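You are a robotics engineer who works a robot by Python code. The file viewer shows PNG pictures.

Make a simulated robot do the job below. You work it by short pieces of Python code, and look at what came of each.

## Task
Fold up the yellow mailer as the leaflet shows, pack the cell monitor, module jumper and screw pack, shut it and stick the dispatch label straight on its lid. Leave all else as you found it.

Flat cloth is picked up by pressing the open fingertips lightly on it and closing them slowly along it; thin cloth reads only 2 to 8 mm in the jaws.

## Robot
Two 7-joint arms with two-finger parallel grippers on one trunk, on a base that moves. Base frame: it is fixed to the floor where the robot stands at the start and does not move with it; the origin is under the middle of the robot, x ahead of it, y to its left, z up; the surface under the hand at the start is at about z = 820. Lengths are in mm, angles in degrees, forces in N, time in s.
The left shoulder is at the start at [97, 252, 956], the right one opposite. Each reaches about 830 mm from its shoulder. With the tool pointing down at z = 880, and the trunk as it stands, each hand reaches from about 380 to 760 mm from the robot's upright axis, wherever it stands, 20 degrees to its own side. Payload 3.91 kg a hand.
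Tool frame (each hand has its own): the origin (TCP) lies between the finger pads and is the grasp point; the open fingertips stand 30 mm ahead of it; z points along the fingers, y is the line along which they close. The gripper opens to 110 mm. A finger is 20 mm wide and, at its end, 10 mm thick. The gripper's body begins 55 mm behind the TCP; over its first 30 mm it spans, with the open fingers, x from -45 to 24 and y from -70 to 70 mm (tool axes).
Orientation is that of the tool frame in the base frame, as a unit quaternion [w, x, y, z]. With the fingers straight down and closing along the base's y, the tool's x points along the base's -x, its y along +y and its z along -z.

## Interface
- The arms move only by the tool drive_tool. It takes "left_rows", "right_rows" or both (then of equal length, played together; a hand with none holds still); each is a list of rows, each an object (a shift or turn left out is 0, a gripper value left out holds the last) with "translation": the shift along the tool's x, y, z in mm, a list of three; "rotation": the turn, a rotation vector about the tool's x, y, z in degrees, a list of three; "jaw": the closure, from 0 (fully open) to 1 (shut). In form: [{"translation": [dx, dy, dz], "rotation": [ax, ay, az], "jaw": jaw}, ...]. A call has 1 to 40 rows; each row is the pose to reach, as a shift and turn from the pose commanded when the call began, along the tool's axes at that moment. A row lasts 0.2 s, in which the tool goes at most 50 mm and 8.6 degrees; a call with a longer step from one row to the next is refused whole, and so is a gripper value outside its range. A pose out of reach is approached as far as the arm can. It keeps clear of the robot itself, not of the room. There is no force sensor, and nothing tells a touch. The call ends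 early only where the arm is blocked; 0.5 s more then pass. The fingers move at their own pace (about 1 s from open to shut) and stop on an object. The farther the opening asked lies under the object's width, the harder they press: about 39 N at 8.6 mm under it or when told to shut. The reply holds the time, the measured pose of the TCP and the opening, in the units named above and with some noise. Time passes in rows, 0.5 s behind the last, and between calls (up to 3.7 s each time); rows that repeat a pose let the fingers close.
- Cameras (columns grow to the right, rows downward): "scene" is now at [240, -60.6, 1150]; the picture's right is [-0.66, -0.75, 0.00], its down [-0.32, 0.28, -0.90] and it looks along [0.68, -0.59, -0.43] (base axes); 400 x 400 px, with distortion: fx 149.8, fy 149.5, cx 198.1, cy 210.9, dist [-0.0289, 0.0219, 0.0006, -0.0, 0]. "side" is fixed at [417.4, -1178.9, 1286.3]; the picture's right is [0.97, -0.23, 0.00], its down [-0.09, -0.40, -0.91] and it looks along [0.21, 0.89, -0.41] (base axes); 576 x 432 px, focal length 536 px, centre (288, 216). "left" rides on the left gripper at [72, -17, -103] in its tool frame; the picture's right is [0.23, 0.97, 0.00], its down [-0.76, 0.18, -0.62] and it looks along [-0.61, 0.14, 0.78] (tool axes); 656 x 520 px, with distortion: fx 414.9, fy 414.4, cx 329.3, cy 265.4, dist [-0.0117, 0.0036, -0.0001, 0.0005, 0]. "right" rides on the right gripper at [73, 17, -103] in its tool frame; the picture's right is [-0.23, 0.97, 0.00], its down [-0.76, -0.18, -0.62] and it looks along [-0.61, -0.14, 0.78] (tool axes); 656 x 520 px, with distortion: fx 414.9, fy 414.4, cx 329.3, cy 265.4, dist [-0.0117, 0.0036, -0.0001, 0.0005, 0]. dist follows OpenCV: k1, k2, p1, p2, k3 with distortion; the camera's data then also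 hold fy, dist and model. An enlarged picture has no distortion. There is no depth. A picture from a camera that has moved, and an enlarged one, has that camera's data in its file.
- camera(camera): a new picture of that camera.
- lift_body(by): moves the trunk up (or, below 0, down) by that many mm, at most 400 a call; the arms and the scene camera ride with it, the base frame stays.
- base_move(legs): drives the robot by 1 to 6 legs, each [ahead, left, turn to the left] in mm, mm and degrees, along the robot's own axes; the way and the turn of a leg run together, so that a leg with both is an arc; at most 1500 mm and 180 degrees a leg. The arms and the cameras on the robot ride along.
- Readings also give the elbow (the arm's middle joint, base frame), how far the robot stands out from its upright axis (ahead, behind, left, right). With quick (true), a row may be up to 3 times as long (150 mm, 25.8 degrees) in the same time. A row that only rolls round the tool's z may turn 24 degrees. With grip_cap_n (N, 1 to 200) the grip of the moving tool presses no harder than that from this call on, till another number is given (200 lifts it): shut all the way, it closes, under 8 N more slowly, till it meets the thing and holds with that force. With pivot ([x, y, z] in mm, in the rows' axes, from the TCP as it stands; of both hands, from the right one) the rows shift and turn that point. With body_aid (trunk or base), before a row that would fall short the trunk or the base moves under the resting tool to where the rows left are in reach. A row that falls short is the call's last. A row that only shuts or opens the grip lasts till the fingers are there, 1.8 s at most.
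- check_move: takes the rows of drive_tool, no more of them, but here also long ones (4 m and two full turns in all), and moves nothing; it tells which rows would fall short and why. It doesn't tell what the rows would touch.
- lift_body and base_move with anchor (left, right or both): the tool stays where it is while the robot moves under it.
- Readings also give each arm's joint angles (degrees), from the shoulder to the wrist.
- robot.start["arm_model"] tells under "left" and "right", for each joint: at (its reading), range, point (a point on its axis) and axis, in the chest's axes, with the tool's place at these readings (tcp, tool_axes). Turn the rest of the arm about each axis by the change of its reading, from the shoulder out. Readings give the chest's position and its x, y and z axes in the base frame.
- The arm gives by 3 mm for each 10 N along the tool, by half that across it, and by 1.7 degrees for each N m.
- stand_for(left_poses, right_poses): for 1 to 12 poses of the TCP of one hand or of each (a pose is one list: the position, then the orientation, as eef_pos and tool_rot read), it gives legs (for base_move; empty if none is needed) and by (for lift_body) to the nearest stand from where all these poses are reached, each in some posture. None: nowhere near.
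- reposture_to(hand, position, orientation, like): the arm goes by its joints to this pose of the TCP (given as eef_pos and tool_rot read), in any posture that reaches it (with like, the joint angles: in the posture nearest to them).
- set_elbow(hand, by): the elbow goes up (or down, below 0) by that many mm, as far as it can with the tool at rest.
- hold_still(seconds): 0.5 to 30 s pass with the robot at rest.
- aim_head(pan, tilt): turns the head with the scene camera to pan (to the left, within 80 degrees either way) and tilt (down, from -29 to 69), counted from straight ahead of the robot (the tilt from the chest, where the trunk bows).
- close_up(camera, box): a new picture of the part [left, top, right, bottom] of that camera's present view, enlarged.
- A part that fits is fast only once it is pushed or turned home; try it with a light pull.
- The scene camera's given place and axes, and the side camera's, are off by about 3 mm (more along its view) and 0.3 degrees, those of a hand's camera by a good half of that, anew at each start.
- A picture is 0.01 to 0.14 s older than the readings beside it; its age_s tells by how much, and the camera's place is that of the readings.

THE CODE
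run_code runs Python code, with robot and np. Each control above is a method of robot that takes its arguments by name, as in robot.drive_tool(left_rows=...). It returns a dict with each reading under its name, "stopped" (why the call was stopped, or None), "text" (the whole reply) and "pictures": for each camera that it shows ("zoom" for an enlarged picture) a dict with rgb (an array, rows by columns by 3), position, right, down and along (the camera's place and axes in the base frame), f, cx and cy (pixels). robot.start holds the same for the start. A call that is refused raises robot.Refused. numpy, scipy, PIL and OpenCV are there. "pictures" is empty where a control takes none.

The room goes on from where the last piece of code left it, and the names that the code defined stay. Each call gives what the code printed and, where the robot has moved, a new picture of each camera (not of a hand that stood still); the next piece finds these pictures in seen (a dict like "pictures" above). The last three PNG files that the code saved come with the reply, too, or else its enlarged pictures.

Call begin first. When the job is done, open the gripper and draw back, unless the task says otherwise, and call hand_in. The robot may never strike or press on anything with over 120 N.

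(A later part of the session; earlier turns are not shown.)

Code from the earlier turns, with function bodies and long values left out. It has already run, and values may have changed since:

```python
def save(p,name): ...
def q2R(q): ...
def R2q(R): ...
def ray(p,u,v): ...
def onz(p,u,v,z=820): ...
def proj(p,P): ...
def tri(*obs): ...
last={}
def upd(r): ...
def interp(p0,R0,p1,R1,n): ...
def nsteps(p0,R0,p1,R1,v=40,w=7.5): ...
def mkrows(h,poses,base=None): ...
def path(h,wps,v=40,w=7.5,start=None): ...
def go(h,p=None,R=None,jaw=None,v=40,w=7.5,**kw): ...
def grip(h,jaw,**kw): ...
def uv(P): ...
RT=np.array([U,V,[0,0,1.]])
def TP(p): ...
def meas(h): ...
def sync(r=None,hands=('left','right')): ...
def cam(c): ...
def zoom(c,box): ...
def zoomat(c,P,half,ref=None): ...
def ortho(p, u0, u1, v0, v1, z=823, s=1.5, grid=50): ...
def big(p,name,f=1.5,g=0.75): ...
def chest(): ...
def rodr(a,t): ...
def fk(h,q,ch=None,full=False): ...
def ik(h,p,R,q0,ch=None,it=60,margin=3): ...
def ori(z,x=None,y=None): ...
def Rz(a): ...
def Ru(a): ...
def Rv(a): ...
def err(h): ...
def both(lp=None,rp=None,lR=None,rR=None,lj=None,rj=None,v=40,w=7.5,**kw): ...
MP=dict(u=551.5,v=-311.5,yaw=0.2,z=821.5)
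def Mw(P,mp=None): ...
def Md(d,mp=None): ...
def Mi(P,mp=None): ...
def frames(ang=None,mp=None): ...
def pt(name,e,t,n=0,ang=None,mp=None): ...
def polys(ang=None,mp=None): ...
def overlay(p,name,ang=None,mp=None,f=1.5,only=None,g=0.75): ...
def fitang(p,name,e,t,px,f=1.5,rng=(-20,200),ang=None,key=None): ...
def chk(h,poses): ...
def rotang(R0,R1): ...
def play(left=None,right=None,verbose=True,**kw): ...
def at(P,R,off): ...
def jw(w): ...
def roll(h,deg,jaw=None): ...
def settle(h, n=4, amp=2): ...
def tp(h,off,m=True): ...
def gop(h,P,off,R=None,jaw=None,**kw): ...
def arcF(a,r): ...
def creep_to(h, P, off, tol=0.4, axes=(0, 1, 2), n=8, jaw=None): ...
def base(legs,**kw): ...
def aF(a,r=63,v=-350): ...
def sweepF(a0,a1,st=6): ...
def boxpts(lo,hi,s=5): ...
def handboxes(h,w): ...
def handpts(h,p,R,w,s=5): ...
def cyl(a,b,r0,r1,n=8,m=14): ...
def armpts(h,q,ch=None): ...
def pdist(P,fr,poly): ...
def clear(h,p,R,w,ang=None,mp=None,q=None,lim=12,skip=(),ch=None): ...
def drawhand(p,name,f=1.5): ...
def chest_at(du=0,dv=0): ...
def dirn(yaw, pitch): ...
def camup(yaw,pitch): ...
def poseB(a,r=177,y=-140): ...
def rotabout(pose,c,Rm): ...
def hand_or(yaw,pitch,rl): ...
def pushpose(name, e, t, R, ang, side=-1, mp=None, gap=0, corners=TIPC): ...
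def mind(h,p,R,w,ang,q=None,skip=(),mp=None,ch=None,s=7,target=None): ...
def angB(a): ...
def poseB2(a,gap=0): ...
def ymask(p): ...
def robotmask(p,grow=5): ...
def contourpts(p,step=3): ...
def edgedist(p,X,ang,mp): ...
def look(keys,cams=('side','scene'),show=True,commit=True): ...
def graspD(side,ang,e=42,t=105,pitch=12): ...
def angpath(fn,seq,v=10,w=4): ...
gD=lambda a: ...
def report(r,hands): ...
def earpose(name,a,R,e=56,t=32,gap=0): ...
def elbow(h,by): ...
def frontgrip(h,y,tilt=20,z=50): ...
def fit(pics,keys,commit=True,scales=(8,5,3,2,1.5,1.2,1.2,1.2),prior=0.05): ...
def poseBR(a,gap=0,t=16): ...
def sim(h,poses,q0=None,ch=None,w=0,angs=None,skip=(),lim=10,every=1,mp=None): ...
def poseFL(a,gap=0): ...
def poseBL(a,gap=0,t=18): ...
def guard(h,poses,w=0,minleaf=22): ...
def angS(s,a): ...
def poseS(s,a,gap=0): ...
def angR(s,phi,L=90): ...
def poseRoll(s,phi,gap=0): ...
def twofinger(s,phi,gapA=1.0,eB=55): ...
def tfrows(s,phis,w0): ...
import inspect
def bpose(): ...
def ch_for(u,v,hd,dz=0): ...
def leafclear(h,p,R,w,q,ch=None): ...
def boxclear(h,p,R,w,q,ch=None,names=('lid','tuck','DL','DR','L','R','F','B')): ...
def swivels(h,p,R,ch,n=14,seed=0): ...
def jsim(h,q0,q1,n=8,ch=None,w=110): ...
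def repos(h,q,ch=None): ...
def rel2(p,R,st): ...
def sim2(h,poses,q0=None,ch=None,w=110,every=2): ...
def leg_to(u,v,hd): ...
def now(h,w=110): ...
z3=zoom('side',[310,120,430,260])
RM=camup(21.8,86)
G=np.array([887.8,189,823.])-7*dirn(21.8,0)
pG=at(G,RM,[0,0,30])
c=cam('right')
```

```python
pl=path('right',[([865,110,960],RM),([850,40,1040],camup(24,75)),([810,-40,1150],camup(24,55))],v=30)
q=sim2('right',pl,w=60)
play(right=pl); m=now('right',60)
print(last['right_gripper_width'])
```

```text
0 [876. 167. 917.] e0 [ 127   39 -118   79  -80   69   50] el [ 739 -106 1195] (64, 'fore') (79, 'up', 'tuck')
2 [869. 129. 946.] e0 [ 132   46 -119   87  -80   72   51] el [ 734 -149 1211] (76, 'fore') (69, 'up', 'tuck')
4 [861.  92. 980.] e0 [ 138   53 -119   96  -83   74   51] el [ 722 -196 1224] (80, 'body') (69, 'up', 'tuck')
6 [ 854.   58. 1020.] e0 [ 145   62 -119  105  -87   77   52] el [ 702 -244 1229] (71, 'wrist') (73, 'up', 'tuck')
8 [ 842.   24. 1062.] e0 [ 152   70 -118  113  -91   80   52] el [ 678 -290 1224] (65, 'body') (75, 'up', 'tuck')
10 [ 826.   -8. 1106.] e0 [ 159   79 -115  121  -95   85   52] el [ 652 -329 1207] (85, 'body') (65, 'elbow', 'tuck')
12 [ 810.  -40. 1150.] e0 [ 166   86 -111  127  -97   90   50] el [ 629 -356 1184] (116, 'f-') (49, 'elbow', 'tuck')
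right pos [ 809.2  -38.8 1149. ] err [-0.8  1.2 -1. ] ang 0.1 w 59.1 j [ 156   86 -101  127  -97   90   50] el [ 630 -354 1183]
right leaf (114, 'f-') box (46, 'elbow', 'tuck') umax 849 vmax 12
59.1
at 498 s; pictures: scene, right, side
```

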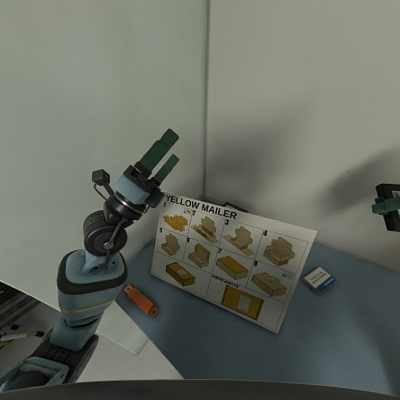

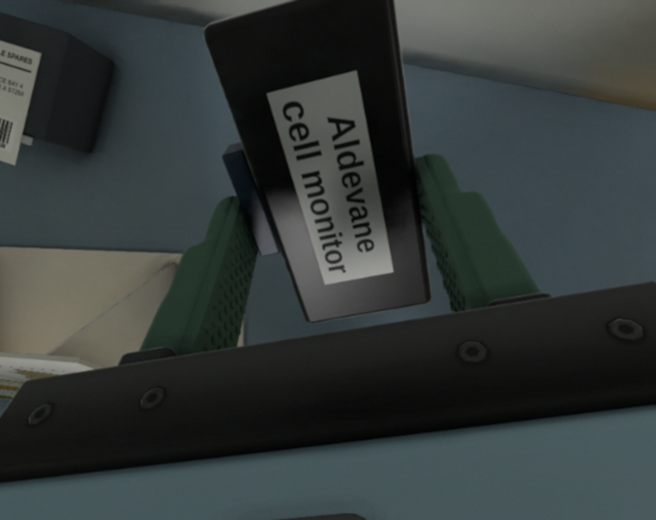

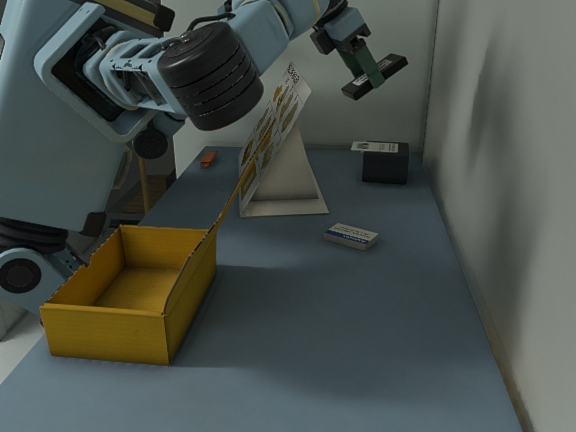

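```python
base([leg_to(50,55,35)])
base([leg_to(50,55,0)])
base([leg_to(100,-110,0)])
print(bpose(),meas('right')[0],meas('left')[0]); now('right',60); now('left')
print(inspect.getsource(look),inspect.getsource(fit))
```

```text
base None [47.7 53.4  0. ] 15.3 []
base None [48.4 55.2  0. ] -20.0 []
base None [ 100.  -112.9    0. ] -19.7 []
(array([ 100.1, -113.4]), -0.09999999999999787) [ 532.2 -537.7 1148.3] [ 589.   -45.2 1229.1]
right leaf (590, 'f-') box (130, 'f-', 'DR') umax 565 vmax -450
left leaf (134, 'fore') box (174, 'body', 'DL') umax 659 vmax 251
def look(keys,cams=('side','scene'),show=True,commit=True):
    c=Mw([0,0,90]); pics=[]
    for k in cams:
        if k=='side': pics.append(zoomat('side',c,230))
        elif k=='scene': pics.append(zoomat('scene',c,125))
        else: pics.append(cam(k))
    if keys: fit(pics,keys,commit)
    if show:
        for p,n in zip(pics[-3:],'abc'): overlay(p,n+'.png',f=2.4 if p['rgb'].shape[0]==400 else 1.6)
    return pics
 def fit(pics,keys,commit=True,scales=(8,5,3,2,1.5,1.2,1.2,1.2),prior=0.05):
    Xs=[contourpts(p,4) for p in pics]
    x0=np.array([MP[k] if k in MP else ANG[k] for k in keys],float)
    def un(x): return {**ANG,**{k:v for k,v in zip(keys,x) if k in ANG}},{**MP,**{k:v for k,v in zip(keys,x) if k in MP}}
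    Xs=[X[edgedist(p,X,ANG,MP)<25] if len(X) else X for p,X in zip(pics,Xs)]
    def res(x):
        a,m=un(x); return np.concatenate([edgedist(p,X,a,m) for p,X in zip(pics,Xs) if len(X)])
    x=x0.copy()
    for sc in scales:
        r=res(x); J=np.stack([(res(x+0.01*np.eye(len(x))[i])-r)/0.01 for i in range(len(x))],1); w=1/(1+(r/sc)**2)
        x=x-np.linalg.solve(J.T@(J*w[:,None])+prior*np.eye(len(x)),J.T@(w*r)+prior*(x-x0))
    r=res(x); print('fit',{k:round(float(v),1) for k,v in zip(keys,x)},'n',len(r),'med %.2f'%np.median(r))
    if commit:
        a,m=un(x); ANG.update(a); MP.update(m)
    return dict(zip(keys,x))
at 508 s; pictures: scene, right, left, side
```

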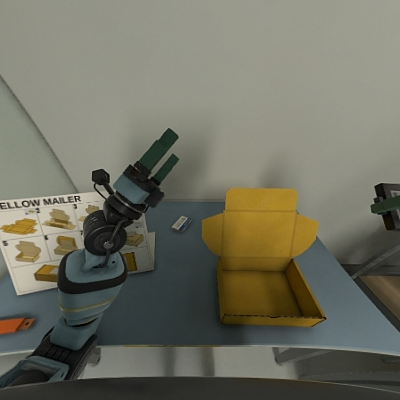

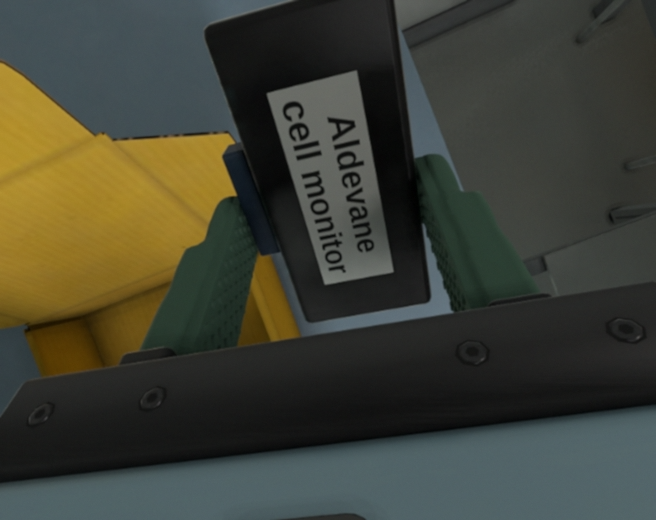

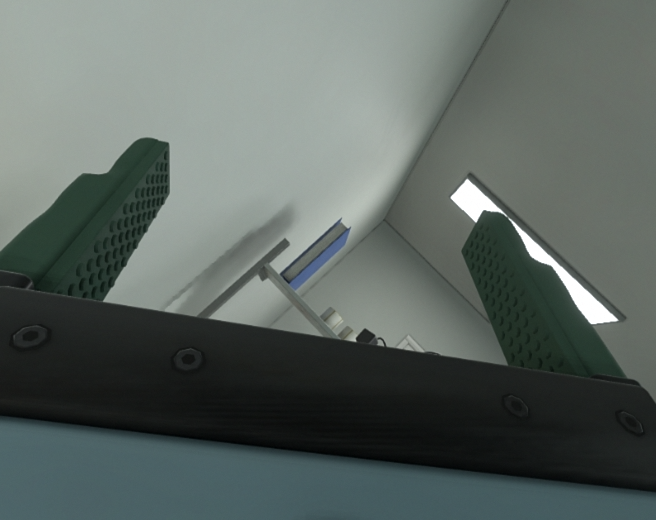

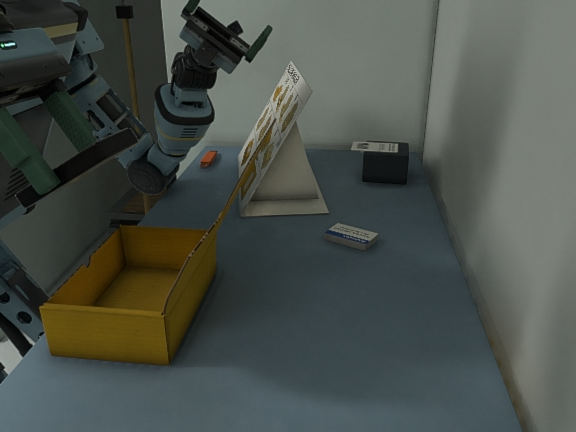

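```python
look(['u','v','yaw','lid','DR','DL'])
RP=camup(90+MP['yaw'],86); Gp=Mw([8,-50,0]); Gp[2]=826.5; pP=at(Gp,RP,[0,0,30])
pl=path('right',[([490,-430,1060],camup(50,75)),(pP+[-8,0,130],RP),(pP+[0,0,20],RP),(pP,RP)],v=30)
q=sim('right',pl,w=75,every=2,lim=25)
```

```text
fit {'u': 490.7, 'v': -302.0, 'yaw': -1.3, 'lid': -27.2, 'DR': 5.3, 'DL': 6.7} n 394 med 0.69
0 [ 528. -526. 1138.] e0 [ 155   87 -102  128  -95   88   44] el [ 204 -695 1180] [] 
2 [ 518. -502. 1119.] e0 [ 154   87 -103  129  -89   86   33] el [ 205 -695 1179] [] 
4 [ 509. -478. 1099.] e0 [ 152   85 -104  130  -84   85   22] el [ 212 -694 1182] [] 
6 [ 499. -454. 1080.] e0 [ 150   83 -106  130  -80   83   11] el [ 226 -691 1188] [] 
8 [ 490. -430. 1060.] e0 [ 148   79 -107  130  -76   83    1] el [ 245 -686 1196] [] 
10 [ 490. -405. 1035.] e0 [ 145   73 -109  131  -77   80   -7] el [ 275 -675 1206] [] 
12 [ 490. -380. 1011.] e0 [ 141   67 -111  131  -79   79  -14] el [ 309 -659 1214] [] 
14 [ 490. -354.  986.] e0 [ 138   60 -112  130  -81   78  -22] el [ 345 -637 1218] [] 
16 [ 494. -354.  931.] e0 [ 132   58 -116  129  -89   72  -21] el [ 357 -633 1198] [] 
18 [ 498. -354.  876.] e0 [ 125   56 -119  126  -97   66  -20] el [ 370 -626 1176] ['f+/base 23', 'f+/B 22', 'f+/lid 23', 'f-/base 23'] 
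19 [ 498. -354.  856.] e0 [ 123   55 -120  125  -99   64  -19] el [ 374 -623 1167] ['f+/base 3', 'f+/B 21', 'f+/lid 23', 'f+/table 6', 'f-/base 3', 'f-/table 6', 'body/B 19', 'body/lid 19']
at 508 s; pictures: a.png, b.png
```

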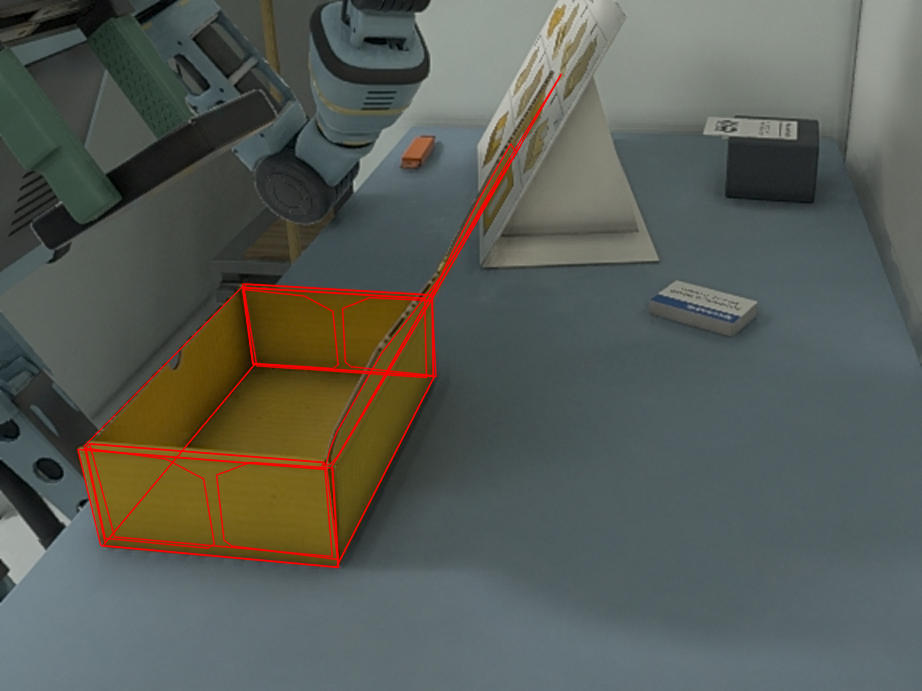

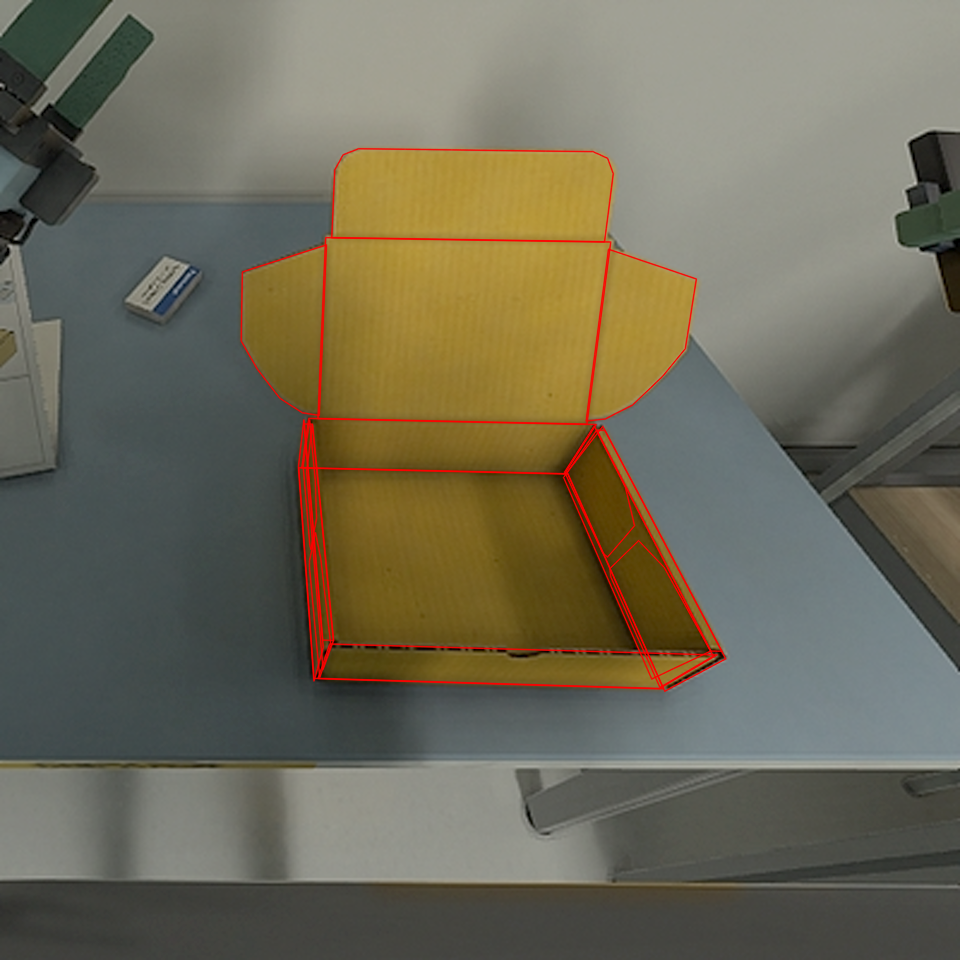

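```python
Gp=Mw([16,-50,0]); Gp[2]=826.3; pP=at(Gp,RP,[0,0,30])
play(right=path('right',[([490,-430,1060],camup(50,75)),(pP+[-8,0,130],RP),(pP+[0,0,20],RP)],v=30))
go('right',pP,RP,v=6)
grip('right',jw(72))
go('right',pP+[-5,0,140],RP,v=25)
```

```text
right pos [ 506.8 -354.1  877.8] err [1.3 0.4 1.6] ang 0.3 w 59.1 j [ 118   57 -110  124  -98   71  -21] el [ 368 -629 1155]
right pos [ 505.2 -352.5  857.8] err [-0.3  1.9  1.6] ang 0.3 w 59.1 j [ 117   56 -113  123 -100   68  -20] el [ 371 -626 1151]
right pos [ 505.2 -352.5  857.8] err [-0.4  2.   1.6] ang 0.3 w 72.6 j [ 117   56 -113  123 -100   68  -20] el [ 369 -622 1147]
right pos [ 499.9 -353.8  998.6] err [-0.6  0.7  2.4] ang 0.4 w 72.6 j [ 131   60 -102  127  -81   83  -22] el [ 351 -636 1204]
at 516 s; pictures: scene, right, side
```

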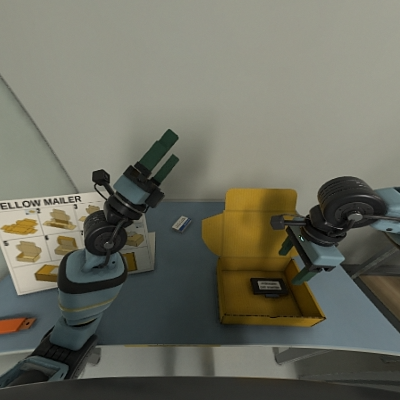

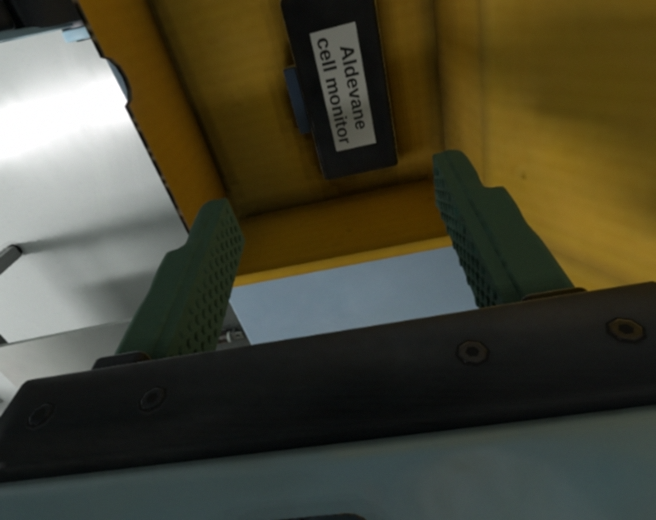

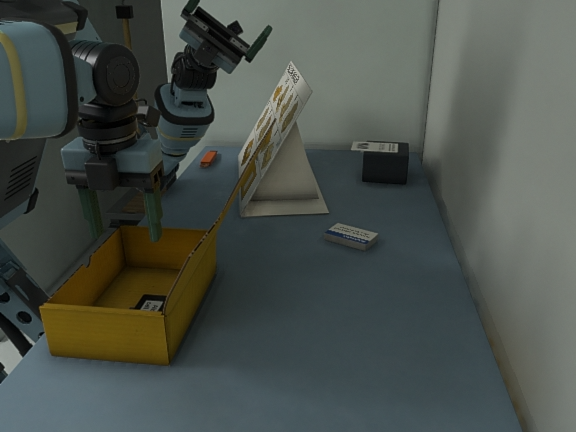

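```python
go('right',[470,-520,1030],camup(70,70))
pl=path('left',[([650,130,1230],camup(0,10))]); q=sim2('left',pl,every=3)
play(left=pl); el=RT@last['left_elbow']; elbow('left',1220-el[2]); now('left')
RJ=camup(-88,90); PJ=np.array([414,424,853.])
pl=path('left',[([520,200,1130],camup(-30,60)),([430,330,1020],camup(-80,85)),(PJ+[0,0,80],RJ),(PJ,RJ)])
q=sim2('left',pl,every=2,w=80)
```

```text
right pos [ 468.9 -518.8 1031.4] err [-1.1  1.2  1.4] ang 0.1 w 72.6 j [131  94 -94 123 -72  85 -41] el [ 168 -696 1153]
0 [ 594.  -31. 1229.] e0 [  53    9  -16  131 -138   32   40] el [341 186 877] (137, 'f-') (184, 'body', 'DL')
3 [ 609.   13. 1229.] e0 [  58   14  -12  135 -148   54   44] el [364 213 900] (121, 'f-') (227, 'body', 'DL')
6 [ 625.   57. 1230.] e0 [  66   21  -12  136 -154   72   43] el [390 252 939] (116, 'f-') (251, 'f+', 'tuck')
9 [ 640.  101. 1230.] e0 [  75   27  -17  134 -160   87   39] el [408 285 983] (121, 'elbow') (261, 'f+', 'DL')
11 [ 650.  130. 1230.] e0 [  83   37  -27  131 -161   93   42] el [ 409  328 1032] (130, 'f-') (271, 'f+', 'DL')
left pos [ 651.   131.1 1229. ] err [ 1.   1.1 -1. ] ang 0.4 w 109.8 j [  80   33  -23  131 -162   94   37] el [ 411  310 1017]
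left elbow [ 346.  410. 1210.] [ 132.   60.  -86.  131. -149.   74.   79.] None err [ 1.1  2.4 -2.1]
left leaf (128, 'f-') box (272, 'f+', 'DL') umax 683 vmax 462
0 [ 634.  139. 1218.] e0 [ 133   63  -86  133 -139   72   73] el [ 326  425 1211] (120, 'f-') (277, 'f+', 'DL')
2 [ 601.  156. 1192.] e0 [ 136   70  -86  134 -120   68   58] el [ 290  444 1207] (105, 'f-') (272, 'f+', 'DL')
4 [ 569.  174. 1168.] e0 [ 138   75  -86  133 -101   70   42] el [ 263  455 1200] (104, 'f-') (281, 'f+', 'DL')
6 [ 536.  191. 1142.] e0 [139  79 -86 131 -86  76  28] el [ 247  461 1194] (110, 'f-') (295, 'f+', 'DL')
8 [ 509.  216. 1116.] e0 [138  83 -87 129 -78  82  12] el [ 227  466 1183] (113, 'f-') (326, 'f+', 'DL')
10 [ 486.  249. 1089.] e0 [136  87 -88 128 -75  86  -6] el [ 202  471 1170] (111, 'f-') (366, 'f+', 'DL')
12 [ 464.  281. 1061.] e0 [134  91 -90 127 -75  91 -24] el [ 181  474 1161] (111, 'f-') (401, 'cam', 'DL')
14 [ 441.  314. 1034.] e0 [132  95 -92 127 -78  95 -41] el [ 162  474 1153] (112, 'f-') (410, 'cam', 'DL')
16 [426. 354. 998.] e0 [129  99 -96 125 -84  96 -55] el [ 138  473 1145] (100, 'f-') (430, 'cam', 'DL')
18 [418. 400. 955.] e0 [ 125  103 -100  121  -91   91  -68] el [ 116  471 1140] (77, 'f-') (432, 'up', 'L')
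20 [414. 424. 893.] e0 [ 121  103 -108  117  -97   80  -74] el [ 114  471 1139] (47, 'f-') (433, 'up', 'L')
21 [414. 424. 853.] e0 [ 119  101 -113  115  -99   73  -73] el [ 125  472 1140] (30, 'f-') (432, 'up', 'L')
at 523 s; pictures: scene, right, left, side
```

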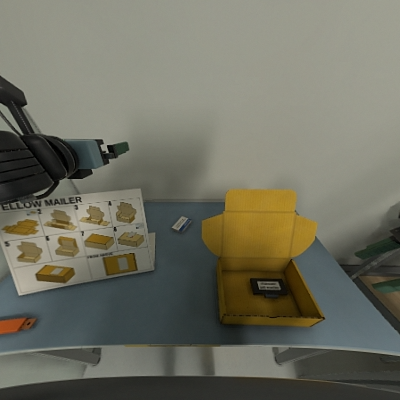

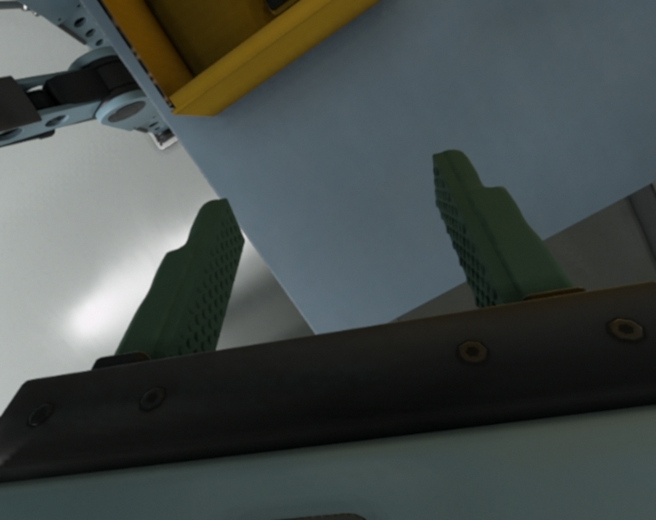

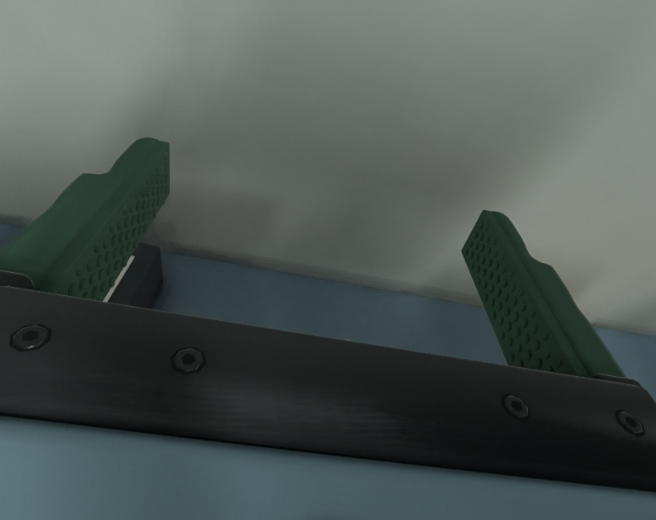

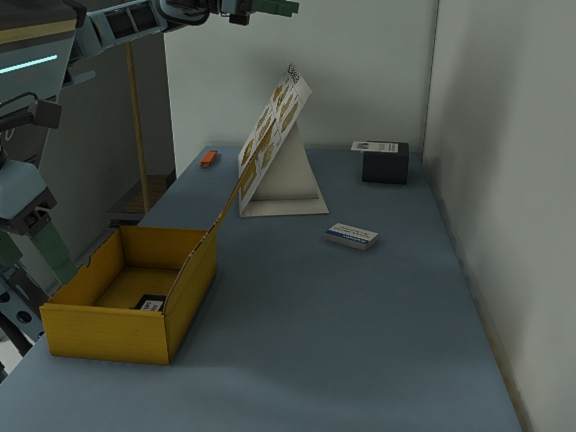

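```python
pl=path('left',[([520,200,1130],camup(-30,60),jw(60)),([430,330,1020],camup(-80,85)),([414,410,950],RJ)],v=35)
play(left=pl[:9]); now('left',60)
play(left=pl[9:]); now('left',60)
c=cam('left'); save(ortho(c,340,520,320,520,z=832,s=3.5,grid=20),'a.png')
z4=zoom('side',[185,140,235,178]); big(z4,'b.png',1.2)
```

```text
left pos [ 510.4  217.7 1115.1] err [ 1.7  1.5 -1.2] ang 0.6 w 59.8 j [133  83 -84 129 -78  81  12] el [ 229  465 1183]
left leaf (117, 'f-') box (331, 'f+', 'DL') umax 566 vmax 514
left pos [413.2 412.4 948.2] err [-0.8  2.4 -1.8] ang 0.3 w 59.8 j [123 104 -98 120 -92  90 -72] el [ 112  469 1138]
left leaf (85, 'f-') box (430, 'up', 'L') umax 474 vmax 519
at 527 s; pictures: scene, left, side, a.png, b.png
```

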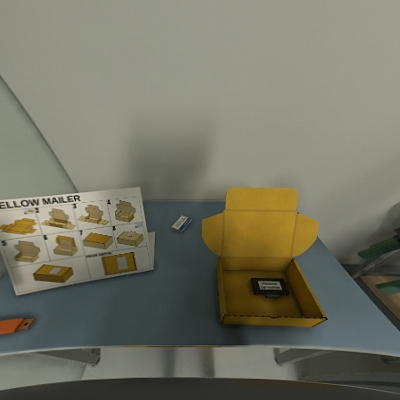

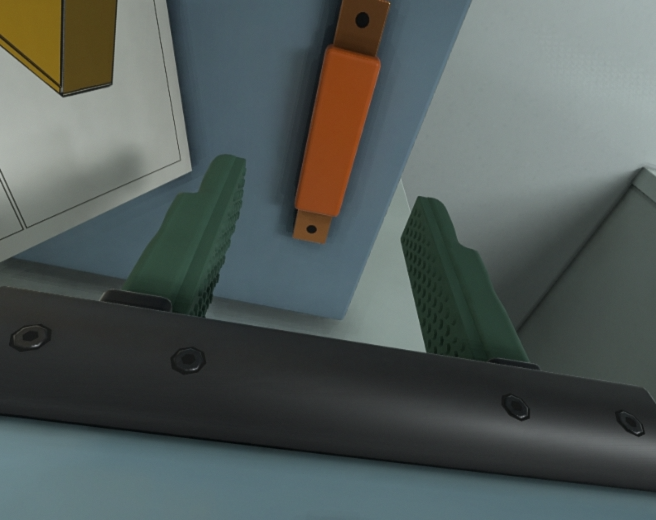

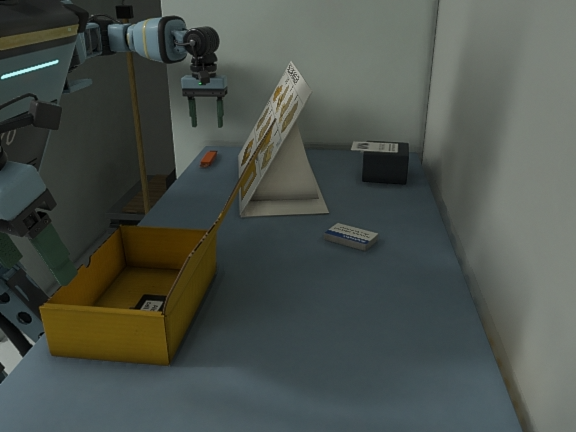

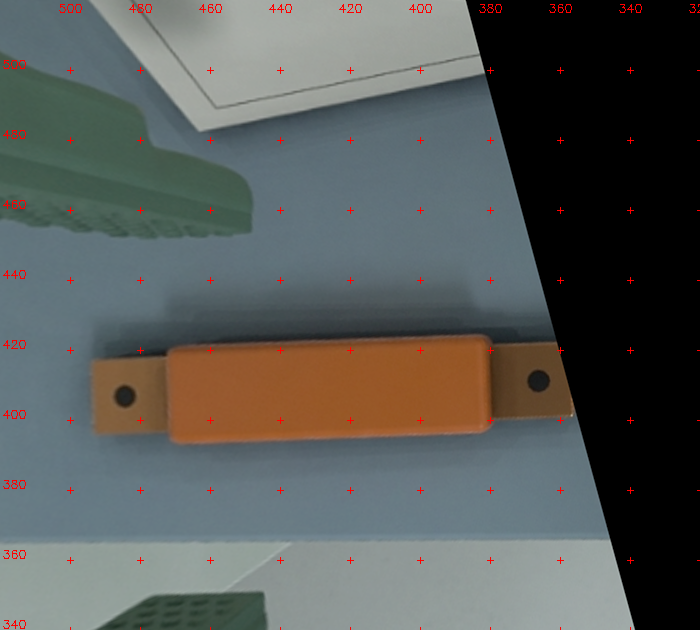

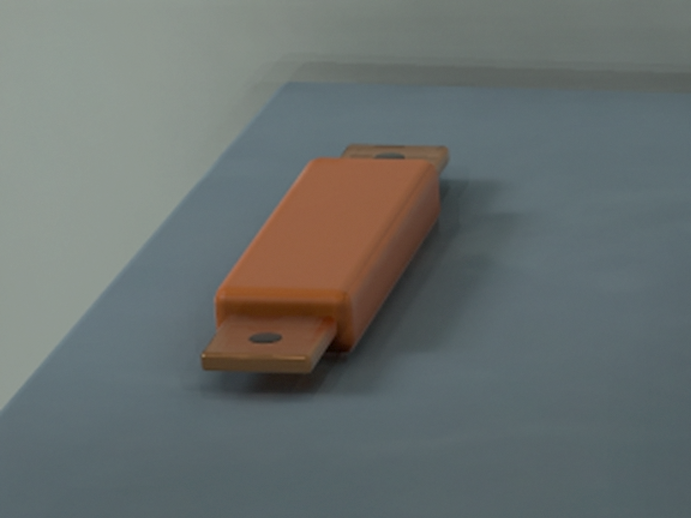

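```python
PJ=np.array([411.5,426,853.])
go('left',PJ+[0,0,22],RJ,v=20); upd(robot.hold_still(seconds=1)); now('left',60)
c=cam('left'); save(ortho(c,340,520,320,520,z=833,s=3.5,grid=20),'a.png')
```

```text
left pos [412.1 428.6 874.3] err [ 0.6  2.6 -0.7] ang 0.1 w 59.8 j [ 115  102 -105  116  -97   76  -74] el [ 119  468 1141]
left leaf (47, 'f-') box (430, 'up', 'L') umax 473 vmax 521
at 530 s; pictures: scene, left, side, a.png
```

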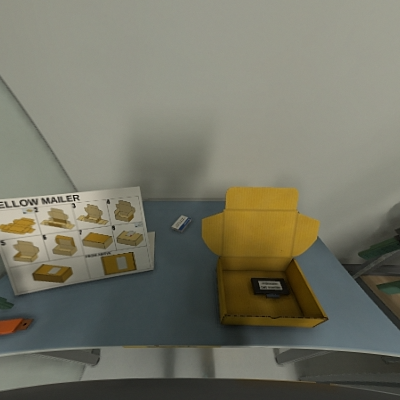

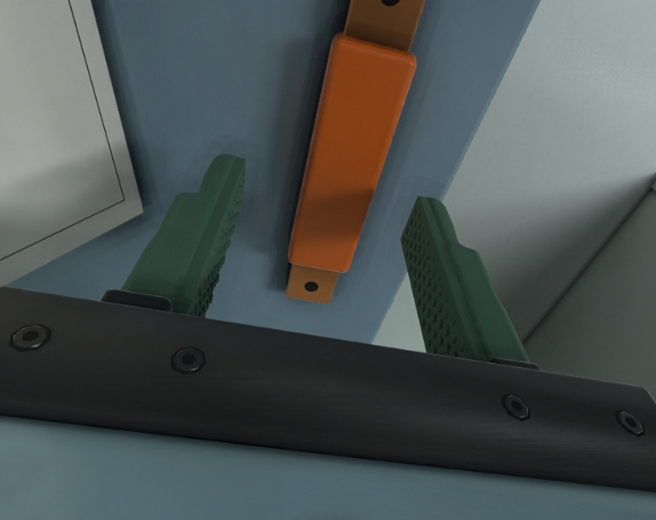

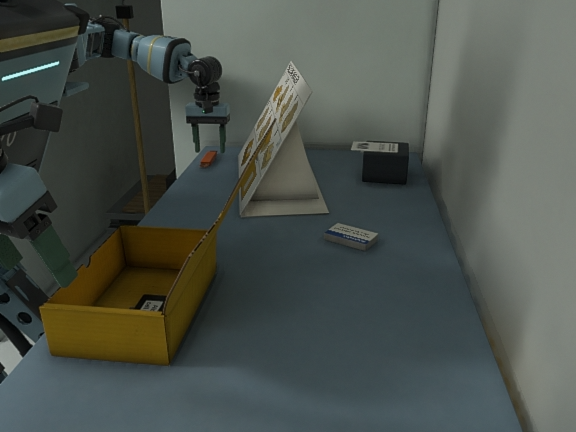

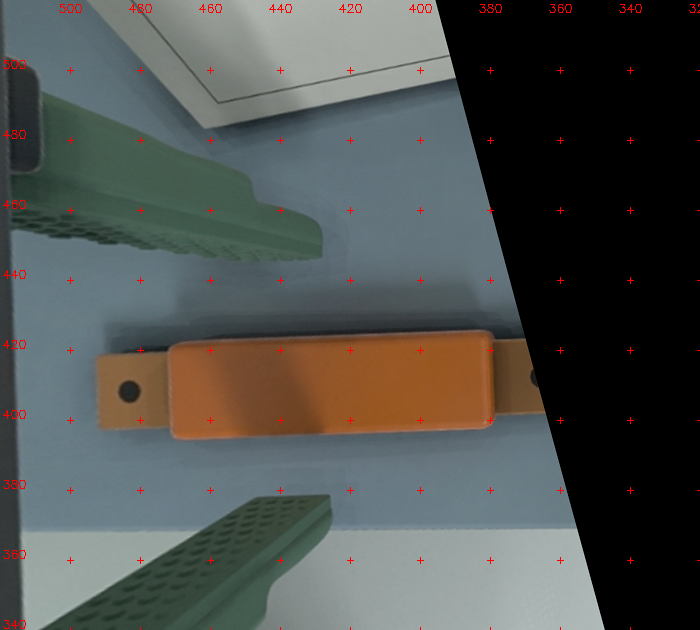

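```python
go('left',PJ+[0,-1,0],RJ,v=5)
grip('left',1,grip_cap_n=25)
go('left',PJ+[0,0,60],RJ,v=15)
RP=camup(-90+MP['yaw'],90); pP=Mw([-40,25,0]); pP[2]=856
pl=path('left',[([414,330,1000],RJ),([440,0,1010],RP),(pP+[0,0,130],RP),(pP+[0,0,20],RP)],v=35)
sim2('left',pl,every=3,w=30)
```

```text
left pos [413.  427.7 854.2] err [1.5 2.7 1.2] ang 0.1 w 59.8 j [ 113  101 -107  115  -98   72  -73] el [ 121  473 1141]
left pos [412.9 427.6 853.9] err [1.4 2.6 0.9] ang 0.1 w 27.3 j [ 113  101 -107  115  -98   72  -73] el [ 121  473 1141]
left pos [411.8 426.5 912.3] err [ 0.3  0.5 -0.7] ang 0.1 w 27.2 j [117 104 -99 118 -94  83 -74] el [ 108  466 1143]
0 [412. 402. 935.] e0 [118 104 -96 122 -93  87 -70] el [ 111  469 1142] (94, 'f-') (429, 'up', 'L')
3 [ 414.  330. 1000.] e0 [123  98 -88 131 -85  98 -55] el [ 144  472 1146] (136, 'f-') (406, 'cam', 'DL')
6 [ 422.  231. 1003.] e0 [124  84 -88 140 -82  96 -33] el [ 226  467 1157] (148, 'f-') (320, 'cam', 'DL')
8 [ 427.  165. 1005.] e1 [123  71 -87 141 -80  94 -19] el [ 298  444 1167] (156, 'f-') (269, 'cam', 'DL')
9 [ 430.  132. 1006.] e0 [124  64 -87 141 -80  93 -13] el [ 334  425 1172] (160, 'f-') (246, 'cam', 'DL')
12 [ 437.   33. 1009.] e0 [124  42 -87 136 -80  91   2] el [ 426  341 1187] (171, 'f-') (194, 'body', 'DL')
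15 [ 443.  -69. 1004.] e0 [124  22 -89 125 -81  89  11] el [ 479  238 1192] (160, 'elbow') (119, 'f+', 'L')
18 [ 447. -173.  995.] e0 [123   4 -90 108 -83  88  13] el [ 494  132 1190] (164, 'elbow') (65, 'f+', 'F')
21 [ 451. -276.  986.] e0 [122 -14 -91  87 -84  88   9] el [ 478   31 1182] (192, 'elbow') (58, 'f+', 'F')
24 [ 451. -276.  904.] e0 [115 -14 -99  86 -90  82   9] el [ 478   28 1139] (172, 'elbow') (10, 'f+', 'F')
25 [ 451. -276.  876.] e0 [ 113  -15 -101   85  -92   79    9] el [ 477   26 1124] (166, 'elbow') (10, 'f+', 'F')
at 535 s; pictures: scene, left, side
```

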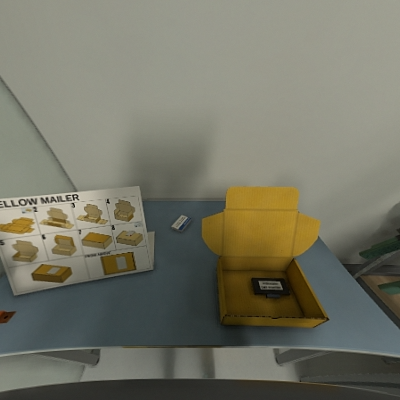

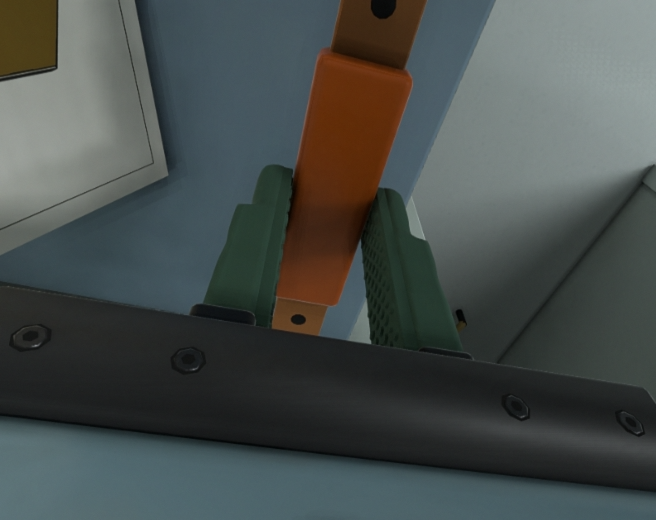

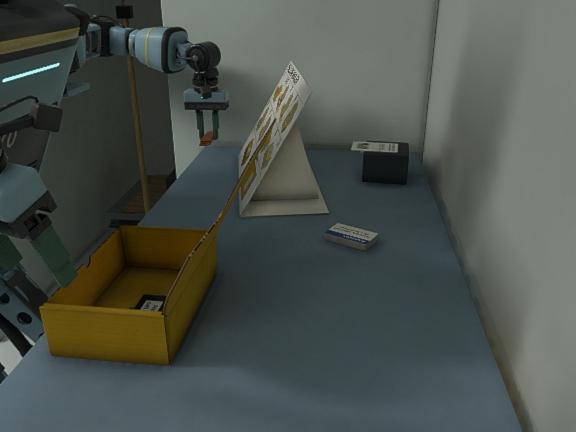

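```python
go('left',[430,330,1000],RJ,v=30)
base([leg_to(60,-230,0)])
pl=path('left',[([450,50,1000],RP),(pP+[0,0,130],RP)],v=35)
sim2('left',pl,every=3,w=30); play(left=pl)
go('left',pP+[0,0,30],RP,v=25)
```

```text
left pos [ 430.1  330.  1000.3] err [0.1 0.  0.3] ang 0.1 w 27.2 j [120  95 -86 129 -85  97 -54] el [ 159  476 1149]
base None [  61.1 -228.5    0. ] -19.3 []
0 [ 400.  187. 1000.] e0 [120  91 -86 130 -84  97 -49] el [ 144  356 1151] (173, 'f-') (299, 'cam', 'DL')
3 [ 430.  105. 1000.] e0 [120  76 -86 131 -84  95 -35] el [ 230  338 1158] (161, 'f-') (227, 'cam', 'DL')
6 [450.  17. 999.] e0 [120  59 -87 129 -84  94 -22] el [ 315  294 1164] (158, 'f-') (171, 'body', 'DL')
9 [451. -80. 994.] e0 [120  41 -87 126 -84  92  -7] el [ 389  222 1168] (197, 'f-') (104, 'f+', 'L')
12 [ 451. -178.  990.] e0 [120  24 -88 117 -85  91   2] el [ 437  130 1170] (204, 'elbow') (60, 'f+', 'L')
15 [ 451. -276.  986.] e0 [120   7 -89 103 -86  91   5] el [ 455   32 1170] (206, 'elbow') (58, 'f+', 'F')
left pos [ 452.3 -276.8  984.7] err [ 0.9 -0.7 -1.3] ang 0.3 w 27.2 j [120   6 -89 103 -86  91   5] el [ 455   31 1172]
left pos [ 449.3 -276.7  887.2] err [-2.1 -0.6  1.2] ang 0.2 w 27.2 j [111   6 -97 102 -96  84   5] el [ 455   30 1114]
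at 544 s; pictures: scene, right, left, side
```

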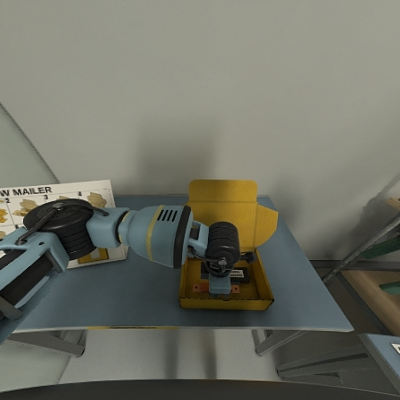

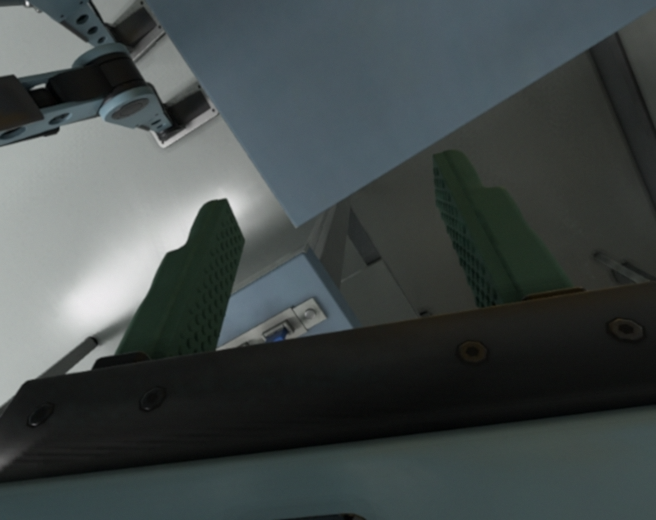

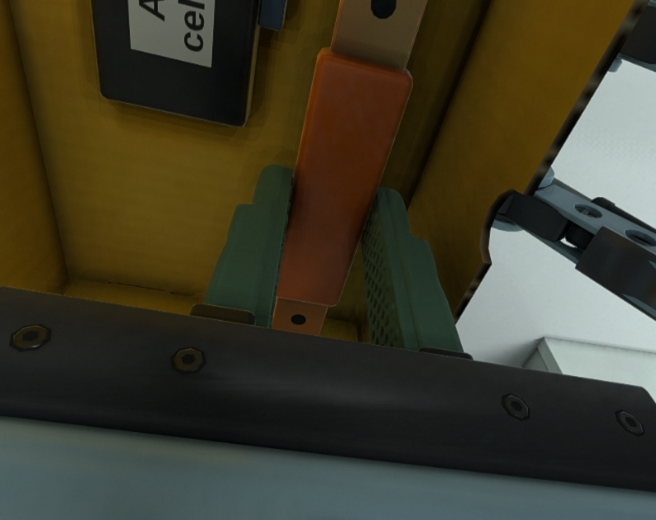

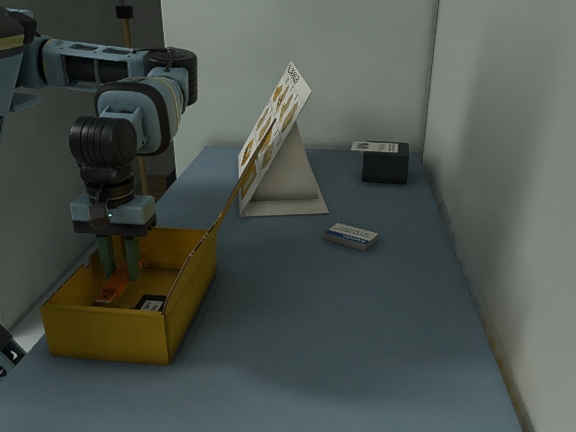

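```python
pP=Mw([-34,25,0]); pP[2]=857
go('left',pP+[0,0,12],RP,v=10); go('left',pP,RP,v=5)
grip('left',jw(38))
go('left',pP+[0,0,140],RP,v=25)
c=cam('left'); save(ortho(c,390,600,-440,-160,z=836,s=3,grid=20),'a.png')
```

```text
left pos [ 455.5 -276.5  868.3] err [-1.9 -0.3 -0.7] ang 0.3 w 27.2 j [110   6 -98 100 -98  82   4] el [ 456   28 1105]
left pos [ 457.2 -275.   857.3] err [-0.1  1.3  0.3] ang 0.2 w 27.2 j [108   6 -99  99 -99  81   4] el [ 455   28 1098]
left pos [ 457.3 -275.1  857.2] err [-0.   1.1  0.2] ang 0.2 w 38.5 j [108   6 -99  99 -99  81   4] el [ 455   28 1098]
left pos [ 454.7 -275.3  996.3] err [-2.6  1.  -0.7] ang 0.2 w 38.5 j [120   6 -88 102 -85  91   4] el [ 457   32 1177]
at 548 s; pictures: scene, left, side, a.png
```

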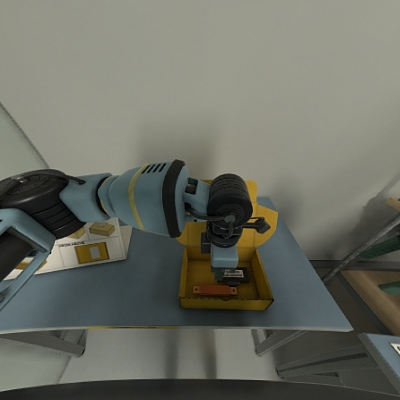

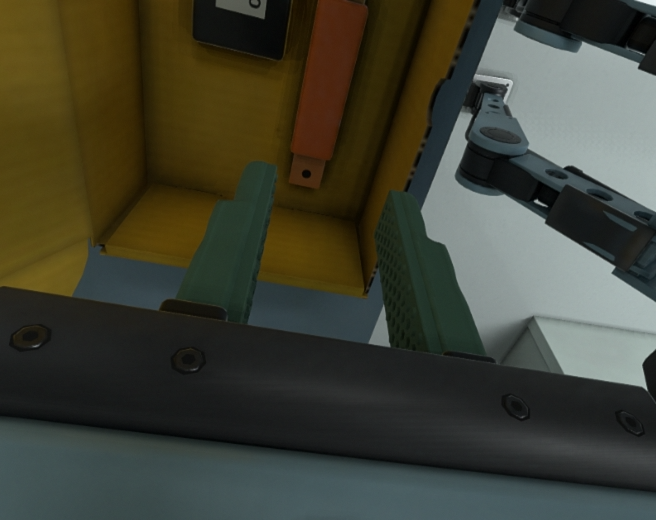

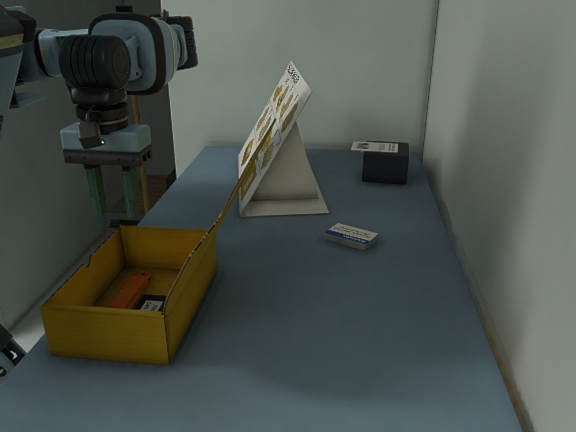

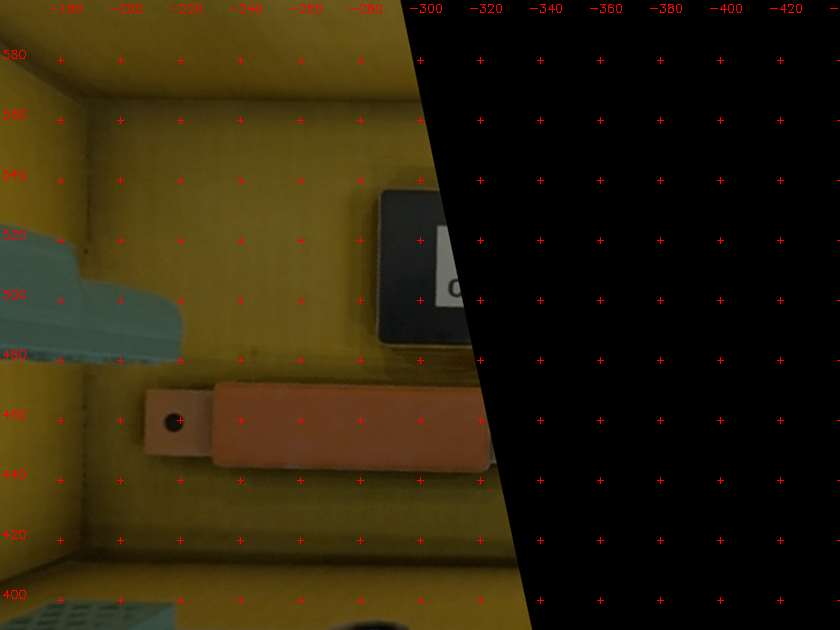

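```python
go('left',[440,-60,1060],RP,jw(85),v=35)
SP=np.array([805.5,-29,823.]); 
for h,sts in(('left',[(200,-300,0),(240,-300,0),(240,-380,0),(200,-250,-15)]),('right',[(230,-100,15),(220,-30,20),(240,0,0),(215,-50,30)])):
  for st in sts:
    ch=ch_for(*st)
    for pitch in(70,90):
        R=hand_or(-27.5,pitch,180); p=at(SP-8*dirn(-27.5,0),R,[0,0,30]); best=None
        for q in swivels(h,p,R,ch,8):
            a=leafclear(h,p,R,80,q,ch); b=boxclear(h,p,R,80,q,ch,('tuck','DL')); s=min(a[0],b[0])
            if best is None or s>best[0]: best=(s,a,b,np.round(q).astype(int),np.round(fk(h,q,ch,True)[2][3]))
        print(h,st,pitch,best)
```

```text
left pos [ 440.3  -60.1 1061.5] err [ 0.3 -0.1  1.5] ang 0.2 w 84.9 j [124  44 -80 126 -75 100  -8] el [ 376  235 1193]
left (200, -300, 0) 70 (-1, (-1, 'fore'), (111, 'j6', 'DL'), array([  95,   51,  -81,   92, -108,   64, -165]), array([ 483.,  189., 1069.]))
left (200, -300, 0) 90 None
left (240, -300, 0) 70 (-1, (-1, 'fore'), (106, 'j6', 'DL'), array([  94,   56,  -81,  102, -111,   65, -159]), array([ 500.,  209., 1071.]))
left (240, -300, 0) 90 (0, (0, 'fore'), (127, 'cam', 'DL'), array([ 121,   41, -117,   86,  -84,   67, -164]), array([ 571.,  148., 1160.]))
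left (240, -380, 0) 70 (-1, (-1, 'fore'), (114, 'j6', 'DL'), array([ 130,   58, -131,   98,  -90,   41, -169]), array([ 494.,  142., 1176.]))
left (240, -380, 0) 90 None
left (200, -250, -15) 70 (-1, (-1, 'fore'), (100, 'j6', 'DL'), array([  91,   70,  -81,  108, -112,   62, -151]), array([ 529.,  234., 1092.]))
left (200, -250, -15) 90 (1, (1, 'fore'), (127, 'cam', 'DL'), array([ 124,   56, -120,   93,  -86,   67, -157]), array([ 594.,  173., 1161.]))
right (230, -100, 15) 70 (18, (18, 'cam'), (63, 'fore', 'tuck'), array([ 136,   -5, -144,   83,  104,  -51,  120]), array([ 650., -201., 1240.]))
right (230, -100, 15) 90 (34, (34, 'cam'), (42, 'fore', 'tuck'), array([ 133,    2, -141,   74,  129,  -51,   92]), array([ 668., -240., 1222.]))
right (220, -30, 20) 70 (18, (18, 'cam'), (58, 'fore', 'tuck'), array([ 136,   17, -140,   99,   86,  -56,  127]), array([ 684., -214., 1237.]))
right (220, -30, 20) 90 (34, (34, 'cam'), (51, 'fore', 'tuck'), array([ 136,   21, -142,   89,  116,  -49,   96]), array([ 687., -239., 1235.]))
right (240, 0, 0) 70 (15, (15, 'j6'), (20, 'fore', 'tuck'), array([ 126,    2, -124,   84,   84,  -64,  113]), array([ 633., -238., 1186.]))
right (240, 0, 0) 90 (34, (34, 'cam'), (36, 'fore', 'tuck'), array([ 131,   -3, -139,   71,  128,  -53,   81]), array([ 627., -217., 1214.]))
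right (215, -50, 30) 70 (18, (18, 'cam'), (32, 'elbow', 'tuck'), array([-51, 144,  51, 106,  75, -70, 131]), array([ 726., -252., 1194.]))
right (215, -50, 30) 90 (34, (34, 'cam'), (55, 'fore', 'tuck'), array([-43, 144,  39,  97, 106, -52, 105]), array([ 719., -260., 1227.]))
at 550 s; pictures: scene, left, side
```

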